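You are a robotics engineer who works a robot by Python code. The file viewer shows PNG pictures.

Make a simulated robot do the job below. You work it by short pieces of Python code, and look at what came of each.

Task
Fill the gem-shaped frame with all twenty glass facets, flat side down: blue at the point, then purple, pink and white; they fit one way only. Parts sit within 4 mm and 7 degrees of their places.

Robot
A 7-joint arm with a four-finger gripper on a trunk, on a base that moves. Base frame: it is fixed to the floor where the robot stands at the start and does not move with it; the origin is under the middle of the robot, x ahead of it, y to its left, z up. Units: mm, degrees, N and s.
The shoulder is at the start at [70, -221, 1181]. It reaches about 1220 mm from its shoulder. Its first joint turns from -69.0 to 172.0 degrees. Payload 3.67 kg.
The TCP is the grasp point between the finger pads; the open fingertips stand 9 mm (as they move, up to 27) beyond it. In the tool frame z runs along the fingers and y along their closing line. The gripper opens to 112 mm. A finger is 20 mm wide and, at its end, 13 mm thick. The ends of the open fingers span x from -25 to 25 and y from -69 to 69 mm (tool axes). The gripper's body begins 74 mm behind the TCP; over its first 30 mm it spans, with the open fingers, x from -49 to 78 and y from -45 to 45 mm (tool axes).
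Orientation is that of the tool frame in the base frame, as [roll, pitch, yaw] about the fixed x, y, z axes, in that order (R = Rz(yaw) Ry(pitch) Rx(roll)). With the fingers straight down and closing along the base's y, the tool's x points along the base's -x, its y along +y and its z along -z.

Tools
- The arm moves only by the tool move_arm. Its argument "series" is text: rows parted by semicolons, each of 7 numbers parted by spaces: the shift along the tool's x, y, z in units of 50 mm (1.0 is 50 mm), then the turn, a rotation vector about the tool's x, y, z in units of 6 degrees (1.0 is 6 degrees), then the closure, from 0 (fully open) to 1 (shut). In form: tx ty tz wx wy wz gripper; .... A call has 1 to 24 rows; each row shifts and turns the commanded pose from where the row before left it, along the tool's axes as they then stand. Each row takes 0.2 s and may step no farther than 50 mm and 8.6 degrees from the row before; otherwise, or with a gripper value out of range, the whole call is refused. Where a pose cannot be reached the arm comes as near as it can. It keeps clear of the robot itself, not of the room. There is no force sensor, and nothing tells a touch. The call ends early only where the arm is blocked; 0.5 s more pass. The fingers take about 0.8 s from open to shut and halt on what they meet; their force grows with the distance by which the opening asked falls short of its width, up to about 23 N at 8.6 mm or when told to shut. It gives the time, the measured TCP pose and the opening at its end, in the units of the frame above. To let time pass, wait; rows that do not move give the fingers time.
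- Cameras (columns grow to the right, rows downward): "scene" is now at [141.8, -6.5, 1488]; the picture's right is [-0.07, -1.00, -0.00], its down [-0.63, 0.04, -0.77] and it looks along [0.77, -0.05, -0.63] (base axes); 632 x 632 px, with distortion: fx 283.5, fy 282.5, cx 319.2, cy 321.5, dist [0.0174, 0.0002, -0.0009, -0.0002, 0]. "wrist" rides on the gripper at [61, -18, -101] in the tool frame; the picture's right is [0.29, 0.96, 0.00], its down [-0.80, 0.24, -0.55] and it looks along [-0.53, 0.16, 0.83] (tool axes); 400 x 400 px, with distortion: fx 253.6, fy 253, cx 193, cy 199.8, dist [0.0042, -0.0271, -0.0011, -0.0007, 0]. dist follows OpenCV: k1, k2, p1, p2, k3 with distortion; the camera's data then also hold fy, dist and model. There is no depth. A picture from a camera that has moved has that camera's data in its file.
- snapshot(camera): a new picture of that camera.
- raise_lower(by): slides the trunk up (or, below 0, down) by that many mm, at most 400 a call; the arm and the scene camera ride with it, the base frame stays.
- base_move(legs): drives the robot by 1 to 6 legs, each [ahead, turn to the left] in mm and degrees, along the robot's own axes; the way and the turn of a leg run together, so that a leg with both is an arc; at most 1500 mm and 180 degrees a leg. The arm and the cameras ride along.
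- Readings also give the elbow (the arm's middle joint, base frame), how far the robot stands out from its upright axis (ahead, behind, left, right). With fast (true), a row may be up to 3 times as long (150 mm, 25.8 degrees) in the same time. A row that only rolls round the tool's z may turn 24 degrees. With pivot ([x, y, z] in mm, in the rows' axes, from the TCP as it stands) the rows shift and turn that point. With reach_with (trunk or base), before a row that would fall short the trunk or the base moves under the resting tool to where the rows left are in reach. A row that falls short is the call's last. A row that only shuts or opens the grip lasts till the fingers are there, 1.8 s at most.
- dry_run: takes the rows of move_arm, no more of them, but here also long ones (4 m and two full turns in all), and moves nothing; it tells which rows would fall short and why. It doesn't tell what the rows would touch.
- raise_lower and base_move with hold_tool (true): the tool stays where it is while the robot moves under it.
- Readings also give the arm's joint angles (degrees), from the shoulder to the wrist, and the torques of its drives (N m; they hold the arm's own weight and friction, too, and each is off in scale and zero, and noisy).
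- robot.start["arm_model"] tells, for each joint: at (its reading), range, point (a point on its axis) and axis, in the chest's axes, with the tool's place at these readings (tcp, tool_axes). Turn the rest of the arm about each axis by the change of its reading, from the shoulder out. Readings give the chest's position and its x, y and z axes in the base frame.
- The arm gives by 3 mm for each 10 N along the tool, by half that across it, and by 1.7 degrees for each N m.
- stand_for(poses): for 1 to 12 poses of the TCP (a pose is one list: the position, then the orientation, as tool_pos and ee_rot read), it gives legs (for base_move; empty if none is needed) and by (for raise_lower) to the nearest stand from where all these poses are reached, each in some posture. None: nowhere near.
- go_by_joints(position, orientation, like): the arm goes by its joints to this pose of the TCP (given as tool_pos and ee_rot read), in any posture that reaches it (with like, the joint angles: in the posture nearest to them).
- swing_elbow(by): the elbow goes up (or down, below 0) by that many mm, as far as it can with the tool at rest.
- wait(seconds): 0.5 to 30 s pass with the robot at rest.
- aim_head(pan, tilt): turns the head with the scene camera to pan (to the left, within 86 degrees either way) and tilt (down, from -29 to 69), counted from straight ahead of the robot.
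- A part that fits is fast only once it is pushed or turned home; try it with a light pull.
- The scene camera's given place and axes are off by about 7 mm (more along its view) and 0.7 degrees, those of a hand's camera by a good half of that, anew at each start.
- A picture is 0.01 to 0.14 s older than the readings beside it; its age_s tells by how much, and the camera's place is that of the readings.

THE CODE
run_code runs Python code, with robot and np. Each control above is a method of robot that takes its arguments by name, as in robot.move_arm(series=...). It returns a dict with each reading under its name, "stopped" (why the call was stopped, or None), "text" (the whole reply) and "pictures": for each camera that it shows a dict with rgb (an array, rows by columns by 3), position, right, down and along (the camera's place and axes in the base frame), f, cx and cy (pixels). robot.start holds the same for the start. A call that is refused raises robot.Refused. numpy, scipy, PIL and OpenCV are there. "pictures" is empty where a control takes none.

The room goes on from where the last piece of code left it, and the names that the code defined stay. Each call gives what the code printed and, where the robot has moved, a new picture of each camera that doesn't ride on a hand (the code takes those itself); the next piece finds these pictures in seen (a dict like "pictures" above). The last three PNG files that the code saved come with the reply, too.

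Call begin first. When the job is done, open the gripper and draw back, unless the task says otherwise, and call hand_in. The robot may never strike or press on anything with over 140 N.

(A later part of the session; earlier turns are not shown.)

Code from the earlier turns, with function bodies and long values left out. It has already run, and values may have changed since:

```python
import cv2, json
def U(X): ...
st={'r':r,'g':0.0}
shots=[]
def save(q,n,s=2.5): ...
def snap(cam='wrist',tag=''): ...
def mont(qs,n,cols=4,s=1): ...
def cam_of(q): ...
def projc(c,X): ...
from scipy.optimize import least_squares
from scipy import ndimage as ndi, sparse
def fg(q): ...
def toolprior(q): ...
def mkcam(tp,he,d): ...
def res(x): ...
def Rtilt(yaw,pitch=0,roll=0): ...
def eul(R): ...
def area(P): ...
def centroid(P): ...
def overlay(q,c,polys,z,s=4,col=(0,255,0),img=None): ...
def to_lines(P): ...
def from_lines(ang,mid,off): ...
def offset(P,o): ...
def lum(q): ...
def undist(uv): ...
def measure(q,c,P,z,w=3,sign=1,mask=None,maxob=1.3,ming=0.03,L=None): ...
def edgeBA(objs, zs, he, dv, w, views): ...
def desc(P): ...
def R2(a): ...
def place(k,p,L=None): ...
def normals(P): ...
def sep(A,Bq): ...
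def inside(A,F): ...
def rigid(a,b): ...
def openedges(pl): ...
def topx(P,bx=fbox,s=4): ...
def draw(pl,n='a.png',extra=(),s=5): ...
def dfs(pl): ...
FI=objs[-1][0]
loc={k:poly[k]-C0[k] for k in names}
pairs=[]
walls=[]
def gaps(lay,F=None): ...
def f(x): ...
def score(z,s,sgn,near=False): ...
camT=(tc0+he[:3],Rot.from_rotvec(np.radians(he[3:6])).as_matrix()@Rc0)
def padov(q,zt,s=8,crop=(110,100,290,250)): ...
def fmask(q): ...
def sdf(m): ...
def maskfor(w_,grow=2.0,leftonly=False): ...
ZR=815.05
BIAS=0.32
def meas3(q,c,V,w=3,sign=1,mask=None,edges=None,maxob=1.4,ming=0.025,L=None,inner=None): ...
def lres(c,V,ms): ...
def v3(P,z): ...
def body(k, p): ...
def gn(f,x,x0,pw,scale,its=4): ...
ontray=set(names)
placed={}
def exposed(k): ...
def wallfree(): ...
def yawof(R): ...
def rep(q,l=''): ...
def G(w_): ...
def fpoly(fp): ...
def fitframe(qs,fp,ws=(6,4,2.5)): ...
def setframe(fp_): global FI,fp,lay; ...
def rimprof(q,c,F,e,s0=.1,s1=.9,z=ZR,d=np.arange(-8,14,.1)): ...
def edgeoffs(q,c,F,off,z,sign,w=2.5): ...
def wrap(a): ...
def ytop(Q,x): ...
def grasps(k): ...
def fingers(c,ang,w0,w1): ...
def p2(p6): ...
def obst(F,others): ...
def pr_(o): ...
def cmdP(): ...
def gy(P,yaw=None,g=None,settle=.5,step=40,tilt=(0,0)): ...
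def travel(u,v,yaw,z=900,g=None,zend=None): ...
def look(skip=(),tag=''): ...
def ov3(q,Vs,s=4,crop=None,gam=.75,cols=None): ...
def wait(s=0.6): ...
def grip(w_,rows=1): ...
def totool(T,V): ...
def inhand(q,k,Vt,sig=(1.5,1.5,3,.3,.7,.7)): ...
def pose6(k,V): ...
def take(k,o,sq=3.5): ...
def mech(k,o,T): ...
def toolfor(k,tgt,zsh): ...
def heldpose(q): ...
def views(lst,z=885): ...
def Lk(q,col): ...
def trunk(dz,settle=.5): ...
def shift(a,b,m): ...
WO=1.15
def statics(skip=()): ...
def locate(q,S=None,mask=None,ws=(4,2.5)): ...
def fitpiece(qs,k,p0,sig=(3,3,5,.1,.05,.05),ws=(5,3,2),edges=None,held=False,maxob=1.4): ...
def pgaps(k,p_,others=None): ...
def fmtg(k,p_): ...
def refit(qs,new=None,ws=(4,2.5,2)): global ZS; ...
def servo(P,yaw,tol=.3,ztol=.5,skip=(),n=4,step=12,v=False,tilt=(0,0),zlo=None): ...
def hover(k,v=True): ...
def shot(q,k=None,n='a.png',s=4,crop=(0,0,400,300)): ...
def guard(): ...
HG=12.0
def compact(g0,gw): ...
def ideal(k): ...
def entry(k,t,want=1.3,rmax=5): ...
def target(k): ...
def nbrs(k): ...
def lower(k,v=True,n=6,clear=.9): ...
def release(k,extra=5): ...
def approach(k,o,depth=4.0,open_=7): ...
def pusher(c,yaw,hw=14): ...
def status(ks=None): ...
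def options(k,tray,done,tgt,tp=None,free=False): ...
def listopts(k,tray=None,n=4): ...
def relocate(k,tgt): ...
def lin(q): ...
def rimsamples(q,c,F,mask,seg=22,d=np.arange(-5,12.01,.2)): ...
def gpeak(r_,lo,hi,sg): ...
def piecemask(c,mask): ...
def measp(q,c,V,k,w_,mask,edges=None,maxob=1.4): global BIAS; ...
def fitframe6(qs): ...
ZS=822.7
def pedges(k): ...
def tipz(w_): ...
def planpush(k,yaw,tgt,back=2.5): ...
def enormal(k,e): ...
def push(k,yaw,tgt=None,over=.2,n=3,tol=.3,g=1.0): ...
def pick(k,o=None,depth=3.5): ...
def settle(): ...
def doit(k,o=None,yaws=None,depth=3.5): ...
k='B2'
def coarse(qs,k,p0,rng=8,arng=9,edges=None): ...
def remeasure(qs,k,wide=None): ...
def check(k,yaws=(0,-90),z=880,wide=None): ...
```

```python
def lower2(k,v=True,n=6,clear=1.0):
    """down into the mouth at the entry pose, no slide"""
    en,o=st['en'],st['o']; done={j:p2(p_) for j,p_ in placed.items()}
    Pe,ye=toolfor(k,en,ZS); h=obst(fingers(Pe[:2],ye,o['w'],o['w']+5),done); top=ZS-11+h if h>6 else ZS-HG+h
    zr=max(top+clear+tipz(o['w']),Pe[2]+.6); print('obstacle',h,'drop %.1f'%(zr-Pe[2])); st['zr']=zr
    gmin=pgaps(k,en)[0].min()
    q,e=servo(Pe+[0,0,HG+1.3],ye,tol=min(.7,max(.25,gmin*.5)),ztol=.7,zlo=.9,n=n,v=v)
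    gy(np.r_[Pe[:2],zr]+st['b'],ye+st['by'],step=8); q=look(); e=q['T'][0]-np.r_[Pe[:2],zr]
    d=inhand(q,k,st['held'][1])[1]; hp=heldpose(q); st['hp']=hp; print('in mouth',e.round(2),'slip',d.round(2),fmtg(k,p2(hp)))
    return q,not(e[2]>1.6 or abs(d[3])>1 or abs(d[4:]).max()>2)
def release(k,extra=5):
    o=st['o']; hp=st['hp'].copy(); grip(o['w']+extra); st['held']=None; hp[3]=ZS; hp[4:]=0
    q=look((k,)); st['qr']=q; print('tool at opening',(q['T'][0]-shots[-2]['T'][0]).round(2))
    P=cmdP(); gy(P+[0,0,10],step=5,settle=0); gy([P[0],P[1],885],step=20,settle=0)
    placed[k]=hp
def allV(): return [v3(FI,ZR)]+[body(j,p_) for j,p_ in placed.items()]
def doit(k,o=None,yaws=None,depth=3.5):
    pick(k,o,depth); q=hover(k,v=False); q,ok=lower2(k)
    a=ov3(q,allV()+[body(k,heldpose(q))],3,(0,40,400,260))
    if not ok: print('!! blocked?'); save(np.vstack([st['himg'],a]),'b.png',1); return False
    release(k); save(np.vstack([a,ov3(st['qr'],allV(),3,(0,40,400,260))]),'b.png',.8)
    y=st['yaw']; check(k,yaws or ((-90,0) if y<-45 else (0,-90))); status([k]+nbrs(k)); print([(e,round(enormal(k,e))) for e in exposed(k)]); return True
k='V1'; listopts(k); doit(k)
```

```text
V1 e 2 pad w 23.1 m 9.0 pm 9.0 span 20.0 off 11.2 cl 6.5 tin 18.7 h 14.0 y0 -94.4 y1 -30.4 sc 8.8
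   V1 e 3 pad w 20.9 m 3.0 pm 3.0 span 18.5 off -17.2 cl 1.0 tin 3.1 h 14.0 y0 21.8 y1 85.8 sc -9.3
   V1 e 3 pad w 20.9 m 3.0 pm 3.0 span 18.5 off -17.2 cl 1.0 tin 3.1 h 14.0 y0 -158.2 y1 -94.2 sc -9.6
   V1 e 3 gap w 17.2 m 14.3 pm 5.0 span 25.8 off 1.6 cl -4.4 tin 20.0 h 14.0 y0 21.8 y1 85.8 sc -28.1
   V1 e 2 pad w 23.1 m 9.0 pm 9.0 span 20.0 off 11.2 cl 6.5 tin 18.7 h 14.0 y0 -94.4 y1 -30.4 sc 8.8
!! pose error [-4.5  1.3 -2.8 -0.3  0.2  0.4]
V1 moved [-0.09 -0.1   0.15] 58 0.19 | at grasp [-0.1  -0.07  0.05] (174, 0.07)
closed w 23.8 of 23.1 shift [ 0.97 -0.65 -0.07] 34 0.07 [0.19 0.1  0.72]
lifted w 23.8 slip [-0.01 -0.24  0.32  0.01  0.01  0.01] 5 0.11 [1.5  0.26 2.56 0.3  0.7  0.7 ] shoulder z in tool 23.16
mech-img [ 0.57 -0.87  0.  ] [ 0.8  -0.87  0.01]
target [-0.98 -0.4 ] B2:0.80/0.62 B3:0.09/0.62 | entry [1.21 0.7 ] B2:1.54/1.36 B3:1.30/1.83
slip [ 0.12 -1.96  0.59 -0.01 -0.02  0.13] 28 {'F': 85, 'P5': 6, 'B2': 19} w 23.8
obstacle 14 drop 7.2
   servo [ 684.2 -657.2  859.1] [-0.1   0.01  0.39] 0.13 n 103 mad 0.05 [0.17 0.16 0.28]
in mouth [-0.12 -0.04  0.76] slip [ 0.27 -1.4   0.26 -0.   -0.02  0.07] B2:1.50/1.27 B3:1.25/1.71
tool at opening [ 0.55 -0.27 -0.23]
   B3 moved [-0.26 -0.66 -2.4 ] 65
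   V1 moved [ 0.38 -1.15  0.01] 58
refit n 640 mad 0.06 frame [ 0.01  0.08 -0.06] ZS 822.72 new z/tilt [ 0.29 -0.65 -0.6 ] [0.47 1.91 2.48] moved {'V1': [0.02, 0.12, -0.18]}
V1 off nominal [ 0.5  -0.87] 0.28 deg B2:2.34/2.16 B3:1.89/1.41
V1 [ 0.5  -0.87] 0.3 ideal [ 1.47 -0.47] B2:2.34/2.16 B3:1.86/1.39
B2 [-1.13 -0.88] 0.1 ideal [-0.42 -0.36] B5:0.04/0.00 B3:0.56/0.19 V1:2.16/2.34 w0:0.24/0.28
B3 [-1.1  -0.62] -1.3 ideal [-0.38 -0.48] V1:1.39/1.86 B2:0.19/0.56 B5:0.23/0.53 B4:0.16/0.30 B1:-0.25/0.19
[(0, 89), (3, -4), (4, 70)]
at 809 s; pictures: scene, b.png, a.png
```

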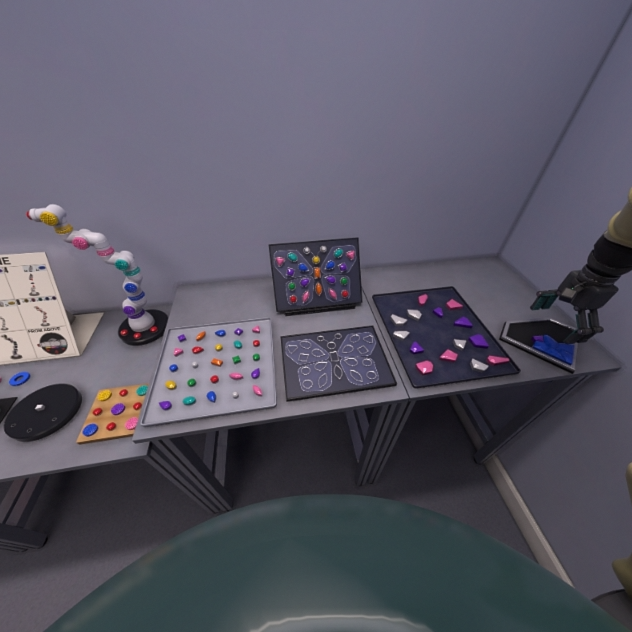

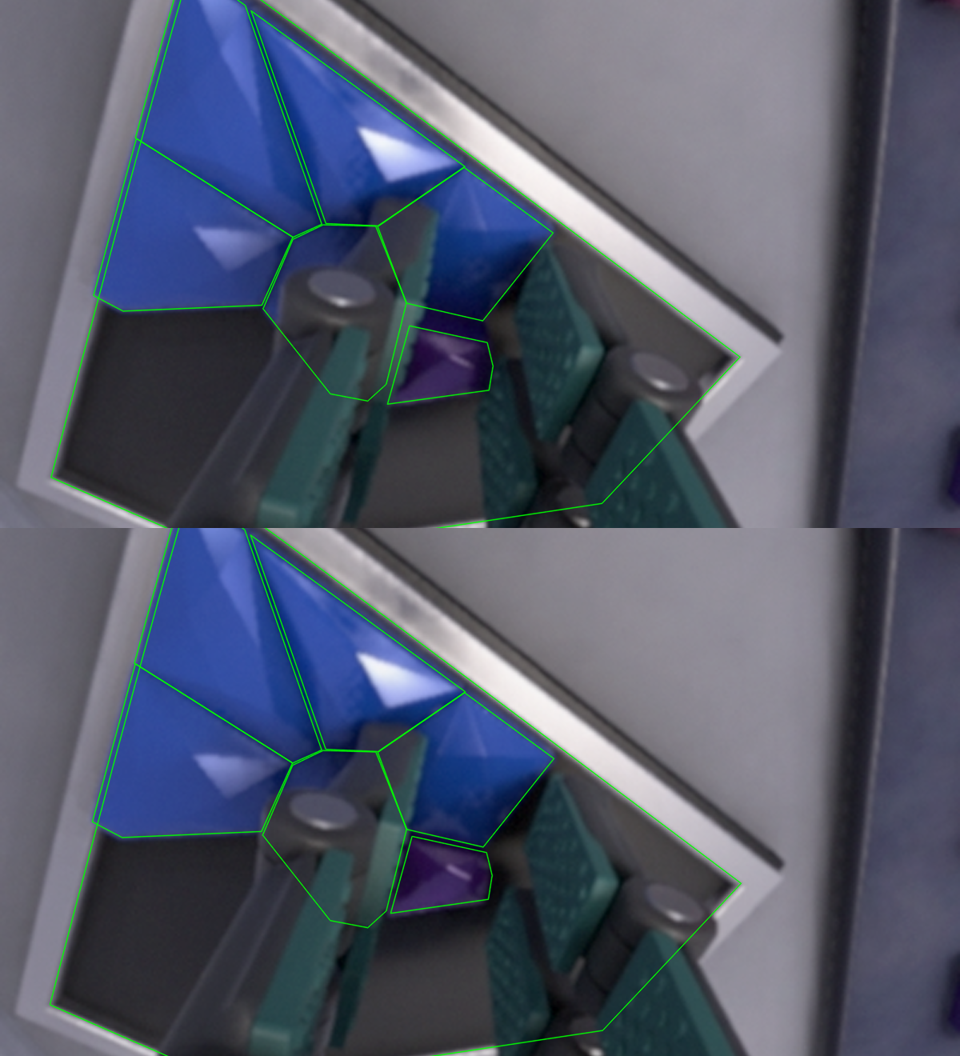

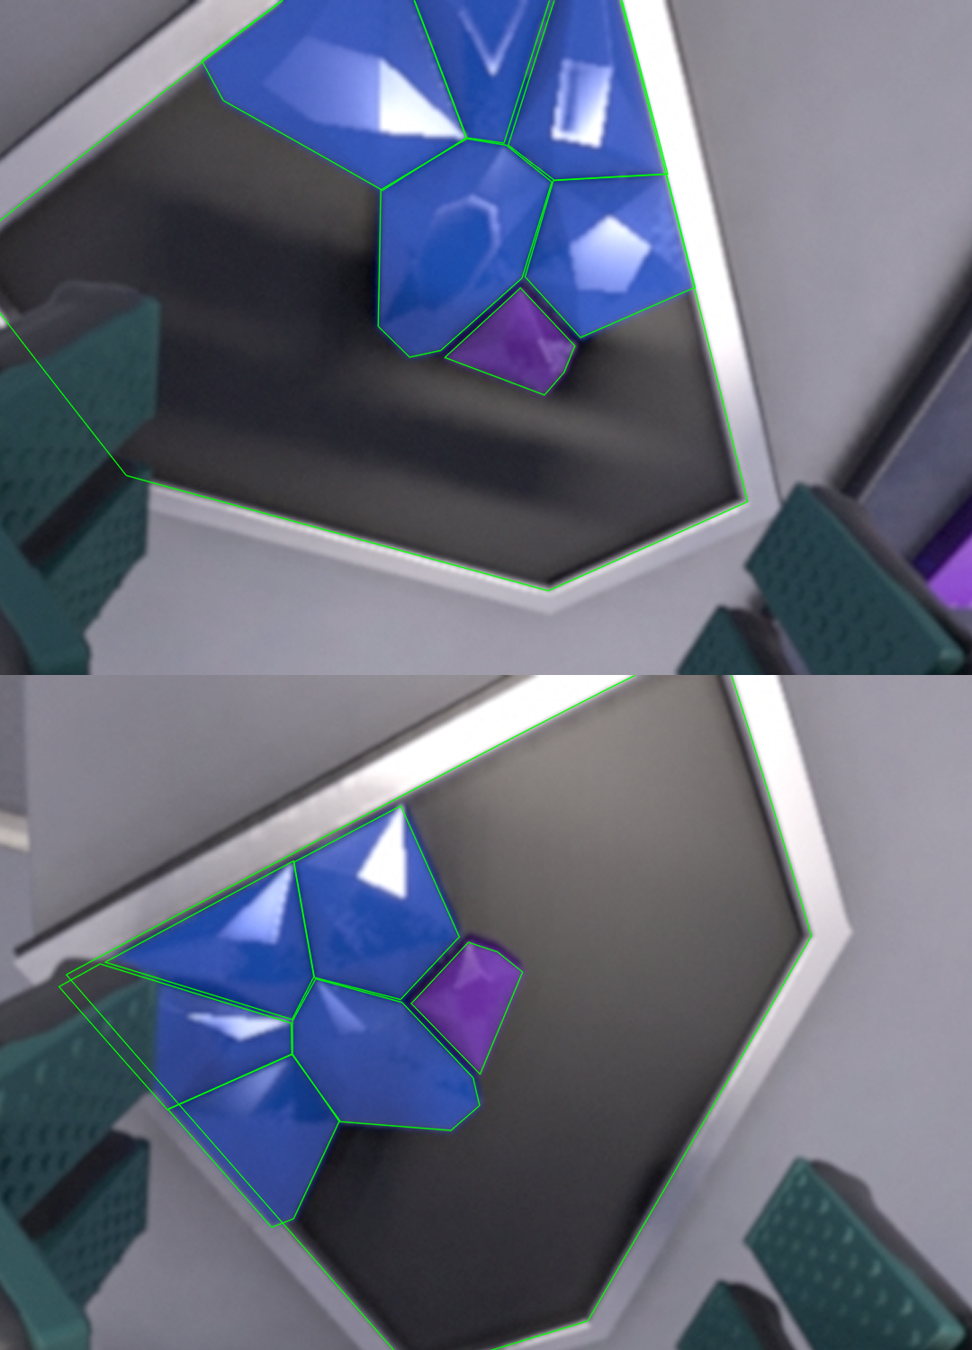

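```python
def Lh(q,col):
    key='H'+col
    if key not in q:
        a=(q['rgb'].astype(np.float32)/255)**2.2; r_,g_,b_=a[...,0],a[...,1],a[...,2]
        q[key]={'B':b_-1.3*g_,'V':b_-1.3*g_,'P':r_-1.1*g_,'W':r_}[col]
    return q[key]
def fitheld(q,k,Vt,sig=(1.5,1.5,2,.25,.6,.6),ws=(4,3,2),dbg=False):
    global BIAS
    T=q['T']; p0=pose6(k,Vt@T[1].T+T[0]); x=p0.copy(); c=q['c']; mk=maskfor(q['w'],1.2,True); L=Lh(q,k[0])
    def foot(x):
        V=body(k,x); n=np.cross(V[1]-V[0],V[2]-V[0]); return V-n/np.linalg.norm(n)*11.5
    for w_ in ws:
        V=body(k,x); nn=normals(V[:,:2]); ob=((c[0][:2]-V[:,:2])*nn).sum(1)/(c[0][2]-V[:,2]); BIAS=0
        try:
            m1=meas3(q,c,V,w_,1,mk,[e for e in range(len(V)) if ob[e]<=0.0],L=L,ming=.004)
            m2=meas3(q,c,foot(x),min(w_,2.5),1,mk,[e for e in range(len(V)) if ob[e]>.25],L=L,ming=.004) if k[0]!='W' else []
            m3=meas3(q,c,V,w_,1,mk,[e for e in range(len(V)) if ob[e]>0],L=L,ming=.01) if k[0]=='W' else []
        finally: BIAS=.32
        x,r,sd_=gn(lambda x:np.r_[lres(c,body(k,x),m1+m3),lres(c,foot(x),m2)*.4],x,p0,1/np.array(sig),.2*w_,3)
    if dbg:
        a=ov3(q,[body(k,x),foot(x)],6,None,gam=.6,cols=[(0,255,0),(255,255,0)])
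        for m in m1+m2+m3:
            for p_ in m[2]: cv2.circle(a,tuple(np.round((p_+.5)*6).astype(int)),2,(255,0,0),-1)
        st['dbg']=a[100*6:240*6,135*6:265*6]
    return totool(T,body(k,x)),x-p0,r,sd_
ims=[]
for q in [q for q in shots[-14:] if abs(q['w']-23.8)<.5 and 'T' in q][-4:]:
    V2,d,r,sd_=fitheld(q,'V1',st['Vm'],dbg=True); print(q['T'][0].round(),(V2-st['Vm']).mean(0).round(2),d[2:].round(2),len(r),np.median(abs(r)).round(2),sd_.round(2)); ims.append(st['dbg'])
mont(ims,'a.png',cols=2,s=.8)
```

```text
[ 683. -657.  861.] [-0.69  0.08 -0.01] [ 0.75  0.01 -0.06 -0.01] 31 0.09 [0.22 0.61 0.92 0.25 0.59 0.6 ]
[ 684. -657.  862.] [-0.66  0.21 -0.01] [ 0.65  0.01 -0.04 -0.01] 31 0.09 [0.22 0.6  0.89 0.25 0.59 0.6 ]
[ 684. -657.  860.] [-0.78 -0.06 -0.01] [ 0.64  0.01 -0.05 -0.02] 29 0.12 [0.23 0.63 0.95 0.25 0.59 0.6 ]
[ 684. -657.  854.] [-0.55  0.28 -0.01] [ 0.98  0.01 -0.06 -0.01] 17 0.16 [0.23 1.5  0.94 0.25 0.59 0.6 ]
at 809 s; pictures: a.png
```

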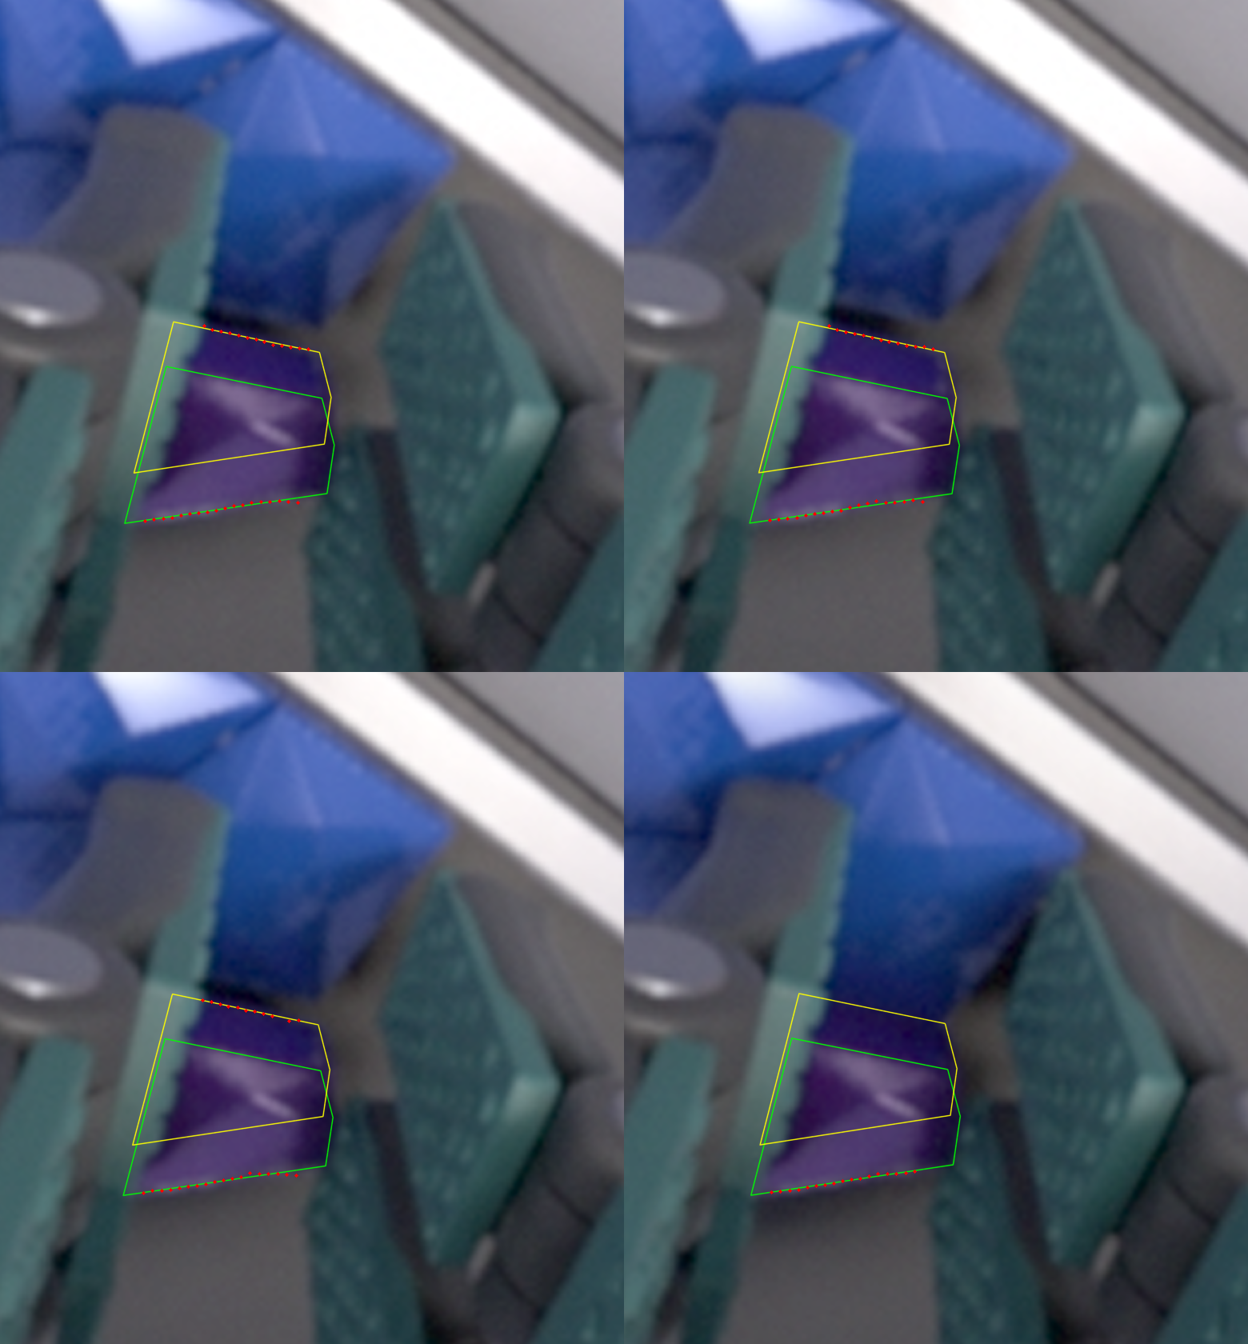

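```python
def heldfit(q,k,Vt,sig=(1.0,.25,.5,.2,.5,.5),dbg=False):
    T=(np.array([0,0,850.]),np.diag([-1.,1,-1])); qq=dict(q); qq['T']=T; qq['c']=(T[0]+T[1]@camT[0],T[1]@camT[1])
    return fitheld(qq,k,Vt,sig,dbg=dbg)
def inhand(q,k,Vt,sig=(1.0,.7,1.5,.5,1,1)): return heldfit(q,k,Vt,sig)
def pick(k,o=None,depth=3.5):
    t,en=target(k)
    o=o or options(k,ontray,{j:p2(v) for j,v in placed.items()},t)[0]; pr_(o); st['o']=o
    if o['tin']<1: depth=min(depth,3.0)
    approach(k,o,depth); q=take(k,o); Vm=mech(k,o,st['q0']['T']); st['Vm']=Vm; st['held']=(k,Vm)
    if k[0]!='W':
        travel(840,-620,st['yaw']); q=look()
    V2,d,r,sd_=heldfit(q,k,Vm,dbg=True); print('in hand vs grasp model',d.round(2),len(r),np.median(abs(r)).round(2),sd_[:3].round(2),'| at closing',(st['V0']-Vm).mean(0).round(2)*[-1,1,1])
    st['held']=(k,V2); save(st['dbg'],'h.png',.7)
def doit(k,o=None,yaws=None,depth=3.5):
    pick(k,o,depth); q=hover(k,v=False); q,ok=lower2(k)
    a=ov3(q,allV()+[body(k,heldpose(q))],3,(0,40,400,260))
    if not ok: print('!! blocked?'); save(a,'b.png',1); return False
    release(k); save(a,'b.png',.8)
    y=st['yaw']; check(k,yaws or ((-90,0) if y<-45 else (0,-90))); status([k]+nbrs(k)); print([(e,round(enormal(k,e))) for e in exposed(k)]); return True
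q=push('V1',enormal('V1',3)); check('V1',(0,-90)); status(['V1','B2','B3']); listopts('V2')
```

```text
push V1 score 8.0 clearance 2.4 yaw -4
  down [0.04 0.92 0.22]
  tool [ 0.54 -0.43  0.51] piece [ 0.14 -0.43  0.25] rem 0.24 [0.31 0.09 1.23] 14
   V1 moved [-0.14 -0.05  0.34] 58
refit n 631 mad 0.06 frame [-0.03 -0.08 -0.01] ZS 822.73 new z/tilt [0.01 0.05 0.13] [0.46 1.84 2.5 ] moved {'V1': [0.07, -0.03, -0.11]}
V1 off nominal [-0.88 -0.84] 0.70 deg B2:1.23/0.94 B3:1.35/0.67
V1 [-0.88 -0.84] 0.7 ideal [ 0.1  -0.44] B2:1.23/0.93 B3:1.32/0.64
B2 [-1.21 -0.9 ] 0.2 ideal [-0.49 -0.38] B5:-0.05/-0.10 B3:0.57/0.15 V1:0.93/1.23 w0:0.19/0.26
B3 [-1.1  -0.63] -1.4 ideal [-0.37 -0.5 ] V1:0.64/1.32 B2:0.15/0.57 B5:0.25/0.57 B4:0.13/0.28 B1:-0.26/0.20
   V2 e 2 pad w 25.0 m 12.4 pm 4.0 span 32.2 off 7.2 cl 12.6 tin 70.0 h 14.0 y0 -18.4 y1 88.3 sc 9.4
   V2 e 2 gap w 20.0 m 14.8 pm 5.0 span 32.2 off -1.4 cl 6.4 tin 64.7 h 14.0 y0 -18.4 y1 88.3 sc 8.9
   V2 e 0 pad w 26.8 m 8.1 pm 4.0 span 27.1 off -4.8 cl 10.0 tin 58.1 h 14.0 y0 -155.3 y1 -48.6 sc 8.9
   V2 e 4 pad w 31.5 m 5.0 pm 4.0 span 23.0 off 3.4 cl 14.7 tin 59.6 h 14.0 y0 -65.7 y1 41.0 sc 5.8
at 831 s; pictures: scene, a.png
```

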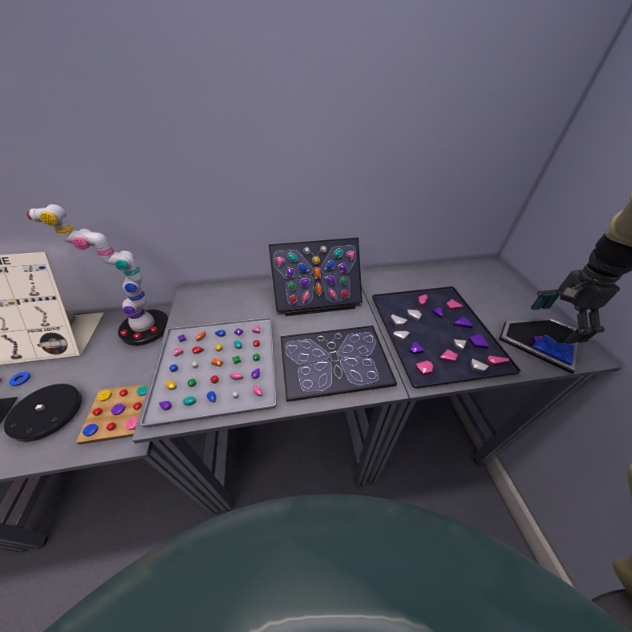

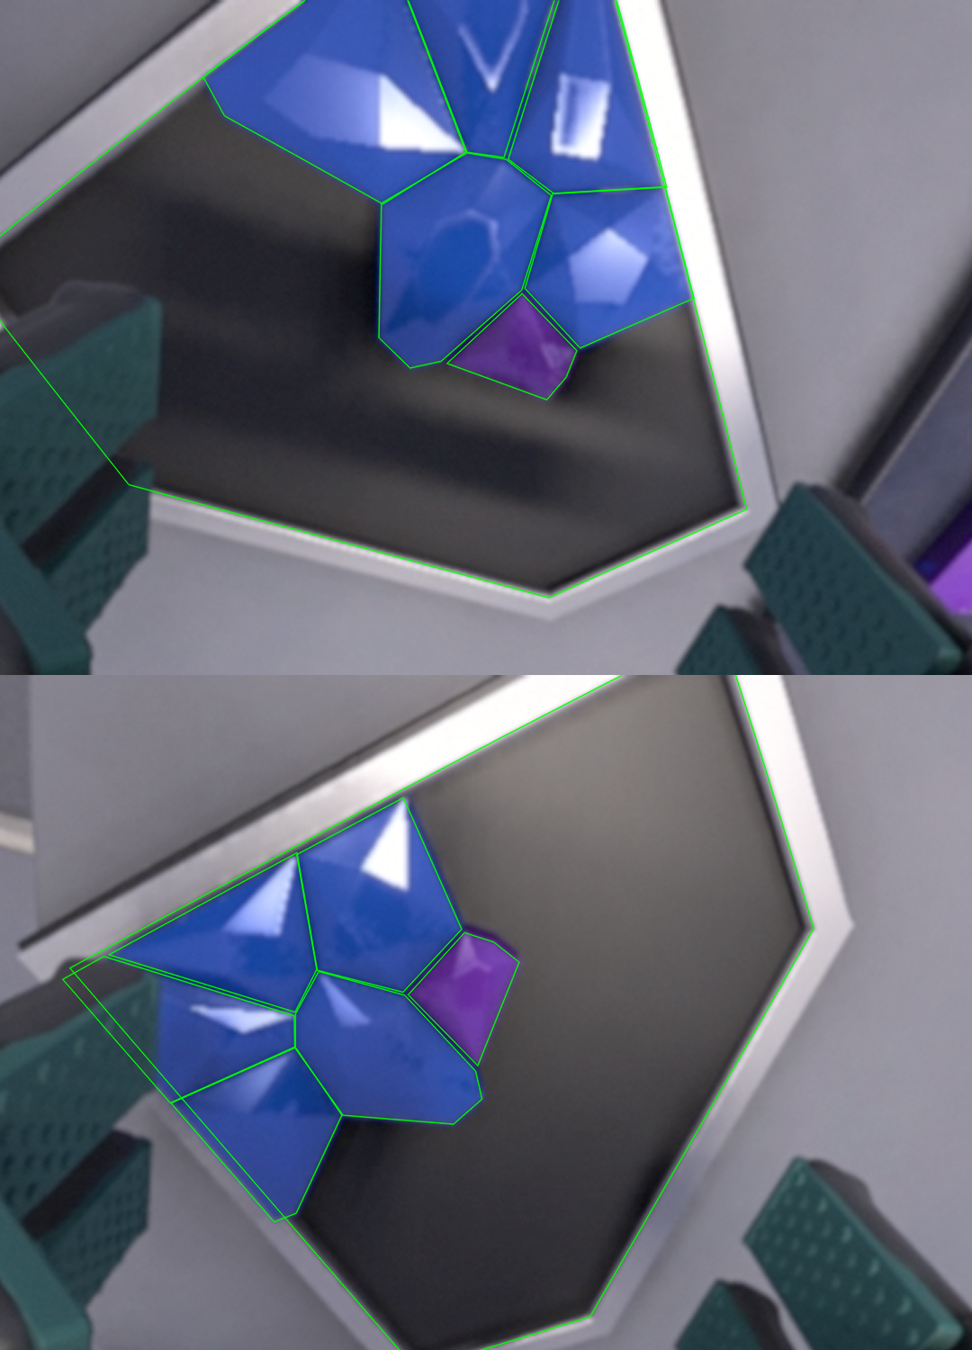

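```python
k='V2'; doit(k)
```

```text
V2 e 2 pad w 25.0 m 12.4 pm 4.0 span 32.2 off 7.2 cl 12.6 tin 70.0 h 14.0 y0 -18.4 y1 88.3 sc 9.4
!! pose error [-4.2  1.8  0.6 -0.2 -0.2 -0.1]
V2 moved [0.17 0.06 0.38] 51 0.11 | at grasp [ 0.45 -0.35 -0.19] (269, 0.08)
closed w 25.3 of 25.0 shift [ 0.22 -0.29 -0.28] 47 0.16 [0.11 0.09 0.6 ]
lifted w 25.3 slip [-0.11 -0.09 -0.34  0.01  0.04 -0.03] 24 0.07 [0.34 0.22 0.98 0.45 0.96 0.93] shoulder z in tool 23.2
in hand vs grasp model [ 0.49  0.14 -0.04  0.05  0.09 -0.05] 29 0.11 [0.19 0.14 0.42] | at closing [0.29 0.36 0.  ]
target [-1.   -0.77] B2:1.07/1.19 V1:0.79/0.99 w0:0.24/0.35 | entry [2.25 0.48] B2:3.07/3.19 V1:1.30/1.51 w0:1.34/1.45
slip [-0.07  0.12 -0.22  0.1   0.06 -0.1 ] 28 {'F': 48, 'P5': 27, 'V3': 2, 'V4': 18, 'B1': 21, 'B3': 39, 'B2': 4, 'V1': 18} w 25.3
obstacle 14 drop 7.2
   servo [ 684.4 -639.6  859.2] [-0.23  0.26  0.55] -0.01 n 171 mad 0.11 [0.05 0.05 0.13]
in mouth [-0.    0.27 -0.64] slip [-0.01  0.01 -0.06 -0.    0.02 -0.  ] B2:3.23/3.37 V1:1.56/1.76 w0:1.15/1.24
tool at opening [ 0.17 -0.36  0.68]
   V1 moved [ 0.13 -0.97 -0.5 ] 47
   V2 moved [ 2.96 -1.84 -3.15] 60
refit n 640 mad 0.05 frame [-0.11  0.07  0.  ] ZS 822.72 new z/tilt [-0.42 -0.09  0.41] [0.58 1.67 2.79] moved {'V2': [0.04, 0.06, -0.02]}
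V2 off nominal [ 4.35 -1.88] -3.15 deg B2:3.60/5.23 V1:0.44/0.95 w0:5.28/4.10
V2 [ 4.35 -1.88] -3.1 ideal [ 5.35 -1.11] B2:3.60/5.23 V1:0.44/0.95 w0:5.28/4.10
B2 [-1.09 -0.97] 0.2 ideal [-0.38 -0.45] B5:-0.05/-0.10 B3:0.48/0.06 V1:1.51/1.63 V2:5.23/3.60 w0:0.32/0.38
V1 [-0.7  -1.83] 0.2 ideal [ 0.28 -1.42] V2:0.95/0.44 B2:1.63/1.51 B3:0.36/-0.10
[(2, -2), (3, 67)]
at 873 s; pictures: scene, h.png, b.png, a.png
```

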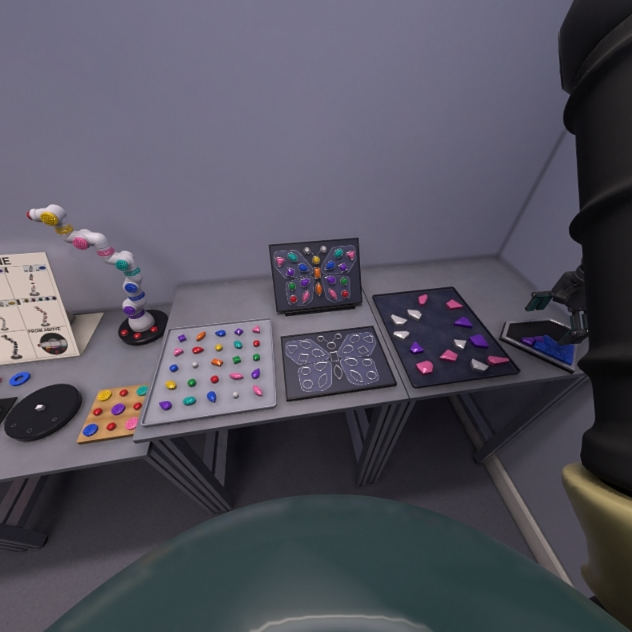

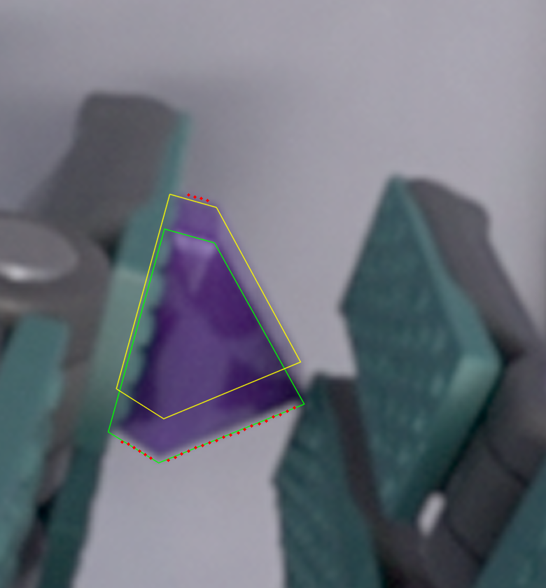

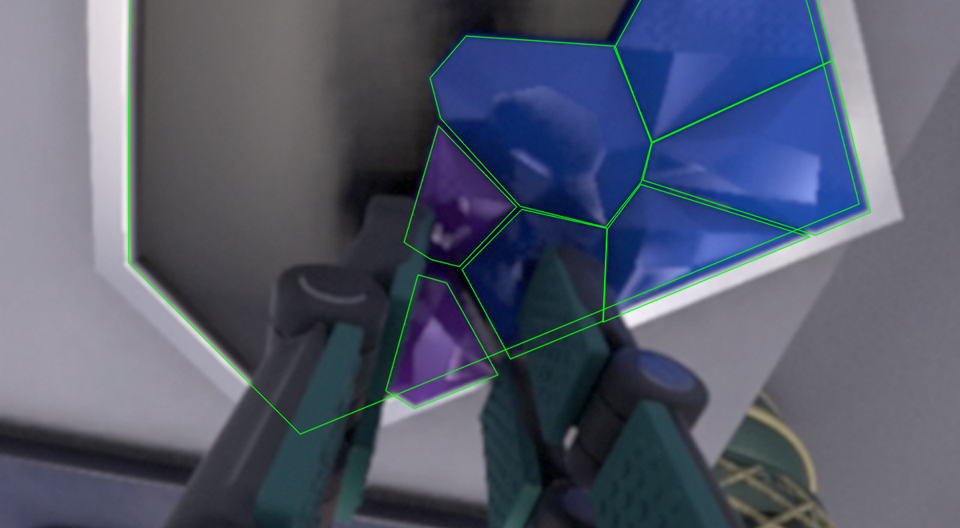

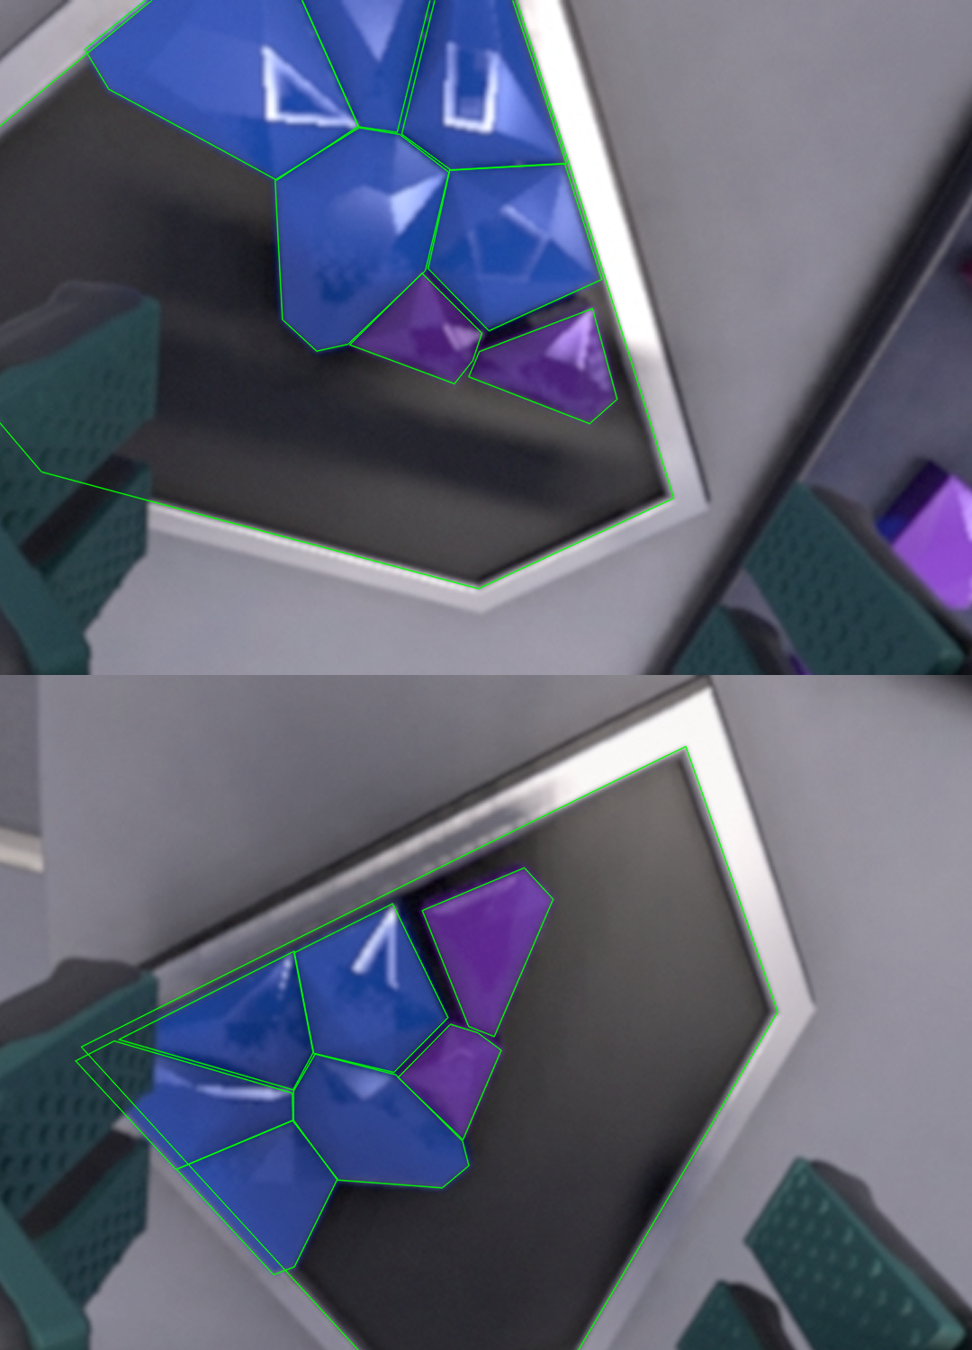

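```python
def fix(k,yaw,yaws=None,**kw):
    q=push(k,yaw,**kw); y=st['yaw']; check(k,yaws or ((-90,0) if y<-45 else (0,-90))); status([k]+nbrs(k))
fix('V2',enormal('V2',2))
```

```text
push V2 score 8.0 clearance 5.8 yaw -2
  down [ 0.31 -1.16 -0.12]
  tool [-0.2  -0.33 -0.17] piece [-0.87 -0.98  0.52] rem -0.67 [0.15 0.13 0.55] 14
   V2 moved [ 0.11  0.21 -0.5 ] 60
refit n 615 mad 0.05 frame [ 0.04 -0.01 -0.02] ZS 822.73 new z/tilt [ 0.05 -0.35  0.05] [0.57 1.63 2.78] moved {'V2': [0.01, -0.0, -0.1]}
V2 off nominal [-1.81 -1.54] -0.00 deg B2:-0.06/0.09 V1:0.81/0.96 w0:0.31/0.39
V2 [-1.81 -1.54] -0.0 ideal [-0.81 -0.77] B2:-0.06/0.09 V1:0.81/0.96 w0:0.31/0.39
B2 [-1.15 -0.97] 0.2 ideal [-0.44 -0.45] B5:-0.05/-0.10 B3:0.49/0.13 V1:1.43/1.56 V2:0.09/-0.06 w0:0.28/0.35
V1 [-0.74 -1.65] 0.2 ideal [ 0.24 -1.24] V2:0.96/0.81 B2:1.56/1.43 B3:0.47/0.07
at 895 s; pictures: scene, a.png
```

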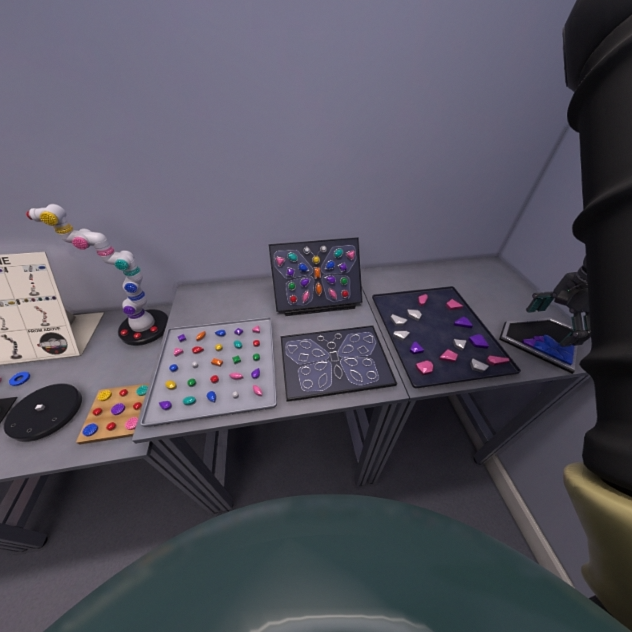

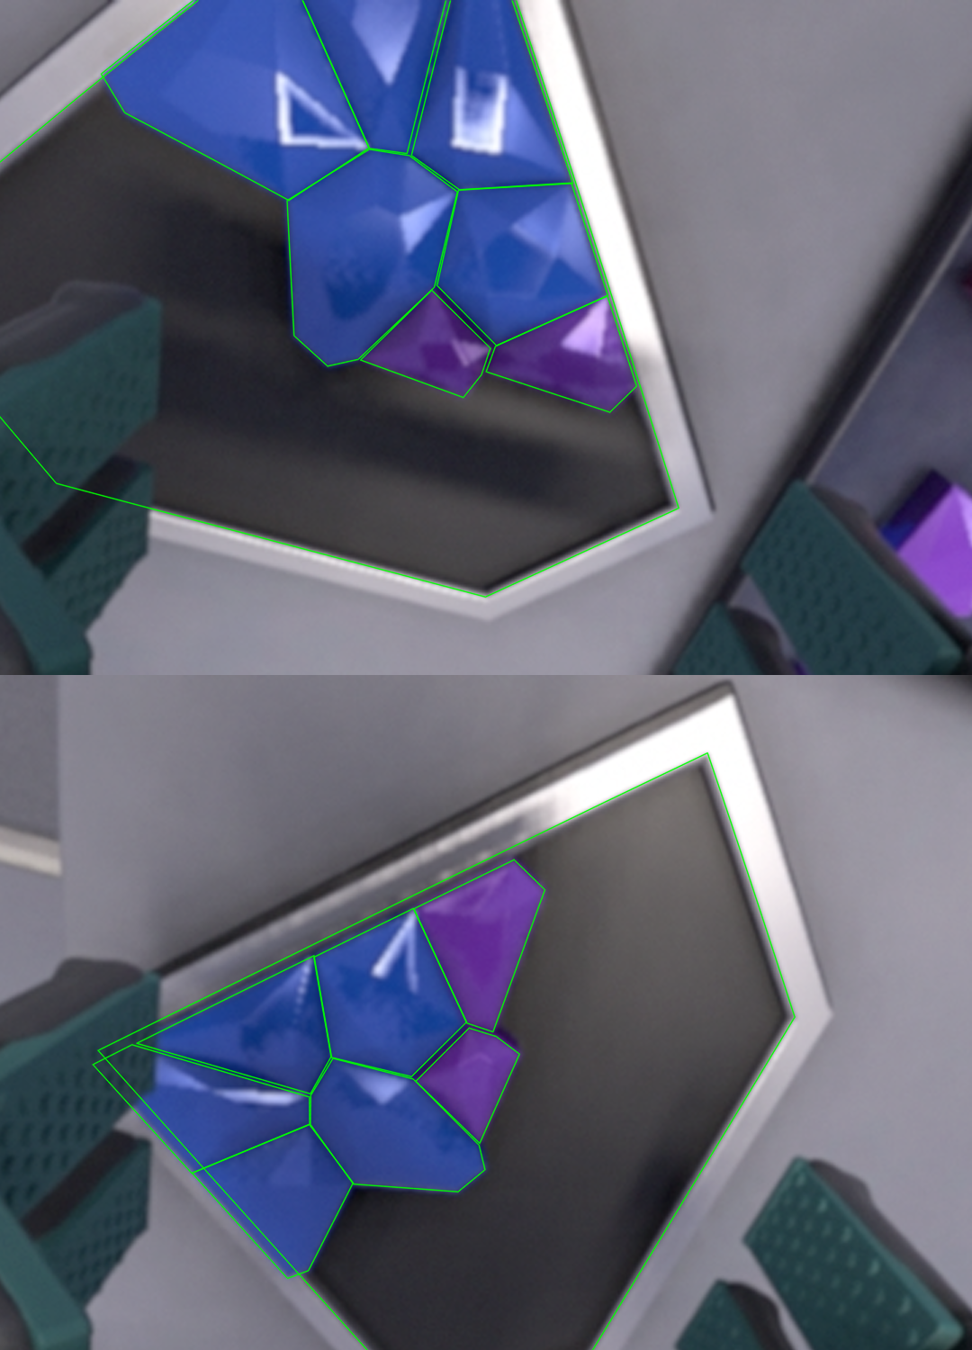

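```python
def doit(k,o=None,yaws=None,depth=3.5):
    pick(k,o,depth); q=hover(k,v=False); q,ok=lower2(k)
    a=ov3(q,allV()+[body(k,heldpose(q))],3,(0,60,400,250))
    if not ok: print('!! blocked?'); save(a,'b.png',1); return False
    release(k); save(np.vstack([a,ov3(st['qr'],allV(),3,(0,60,400,250))]),'b.png',.8)
    y=st['yaw']; check(k,yaws or ((-90,0) if y<-45 else (0,-90))); status([k]+nbrs(k)); print([(e,round(enormal(k,e))) for e in exposed(k)]); return True
k='V4'; listopts(k); doit(k)
```

```text
V4 e 1 pad w 41.2 m 15.8 pm 4.0 span 31.8 off 5.5 cl 7.8 tin 14.3 h 14.0 y0 -106.7 y1 -100.9 sc 9.5
   V4 e 1 pad w 41.2 m 15.8 pm 4.0 span 31.8 off 5.5 cl 7.8 tin 14.3 h 14.0 y0 73.3 y1 79.1 sc 9.5
   V4 e 1 gap w 38.9 m 18.6 pm 5.0 span 33.4 off -4.5 cl 16.1 tin 5.2 h 14.0 y0 -106.7 y1 -100.9 sc 8.5
   V4 e 1 gap w 38.9 m 18.6 pm 5.0 span 33.4 off -4.5 cl 16.1 tin 5.2 h 14.0 y0 73.3 y1 79.1 sc 8.5
   V4 e 1 pad w 41.2 m 15.8 pm 4.0 span 31.8 off 5.5 cl 7.8 tin 14.3 h 14.0 y0 -106.7 y1 -100.9 sc 9.5
V4 moved [-0.02 -0.3  -0.56] 106 0.21 | at grasp [-0.45 -0.45 -0.15] (261, 0.09)
closed w 41.5 of 41.2 shift [ 0.32  0.22 -0.48] 85 0.21 [0.07 0.08 0.28]
lifted w 41.5 slip [-0.12 -0.01  0.73 -0.17 -0.51  0.13] 64 0.08 [0.25 0.24 0.66 0.39 0.84 0.88] shoulder z in tool 22.22
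in hand vs grasp model [-0.42  0.01  0.18  0.12  0.04 -0.3 ] 58 0.16 [0.18 0.22 0.35] | at closing [-0.28  0.48  0.03]
target [-0.8   0.19] B3:0.33/-0.34 B1:1.03/0.94 | entry [ 0.09 -1.7 ] B3:2.00/1.34 B1:1.44/1.35
slip [ 0.22 -0.1   0.35 -0.44 -0.63  0.55] 60 {'F': 94, 'B3': 34, 'V1': 28, 'V2': 14} w 41.5
obstacle 14 drop 7.8
   servo [ 689.9 -715.7  857.9] [ 0.56 -0.01 -0.21] 0.16 n 154 mad 0.08 [0.06 0.08 0.24]
in mouth [0.29 0.21 0.5 ] slip [-0.29  0.    0.34 -0.05 -0.1   0.03] B3:1.75/1.29 B1:1.52/1.68
tool at opening [ 0.14 -0.48  0.44]
   V4 moved [-0.38  1.25 -0.9 ] 115
refit n 481 mad 0.06 frame [ 0.18 -0.15  0.06] ZS 822.73 new z/tilt [-0.26 -0.81  0.76] [0.35 0.79 0.68] moved {'V4': [-0.04, -0.06, -0.15]}
V4 off nominal [-1.05  0.08] -1.48 deg B3:0.33/0.41 B1:0.49/1.26
V4 [-1.05  0.08] -1.5 ideal [-0.25 -0.11] B3:0.34/0.41 B1:0.58/1.38
B3 [-1.34 -0.42] -1.2 ideal [-0.62 -0.29] V4:0.41/0.34 V1:0.10/0.48 B2:0.05/0.34 B5:0.11/0.38 B4:-0.01/0.11 B1:-0.12/0.31
B1 [-1.2   0.57] -0.2 ideal [-0.72  0.33] V4:1.38/0.58 B3:0.31/-0.12 B4:-0.02/0.01 w1:0.12/-0.11
[(2, -88), (3, -32), (4, 19)]
at 928 s; pictures: scene, h.png, b.png, a.png
```

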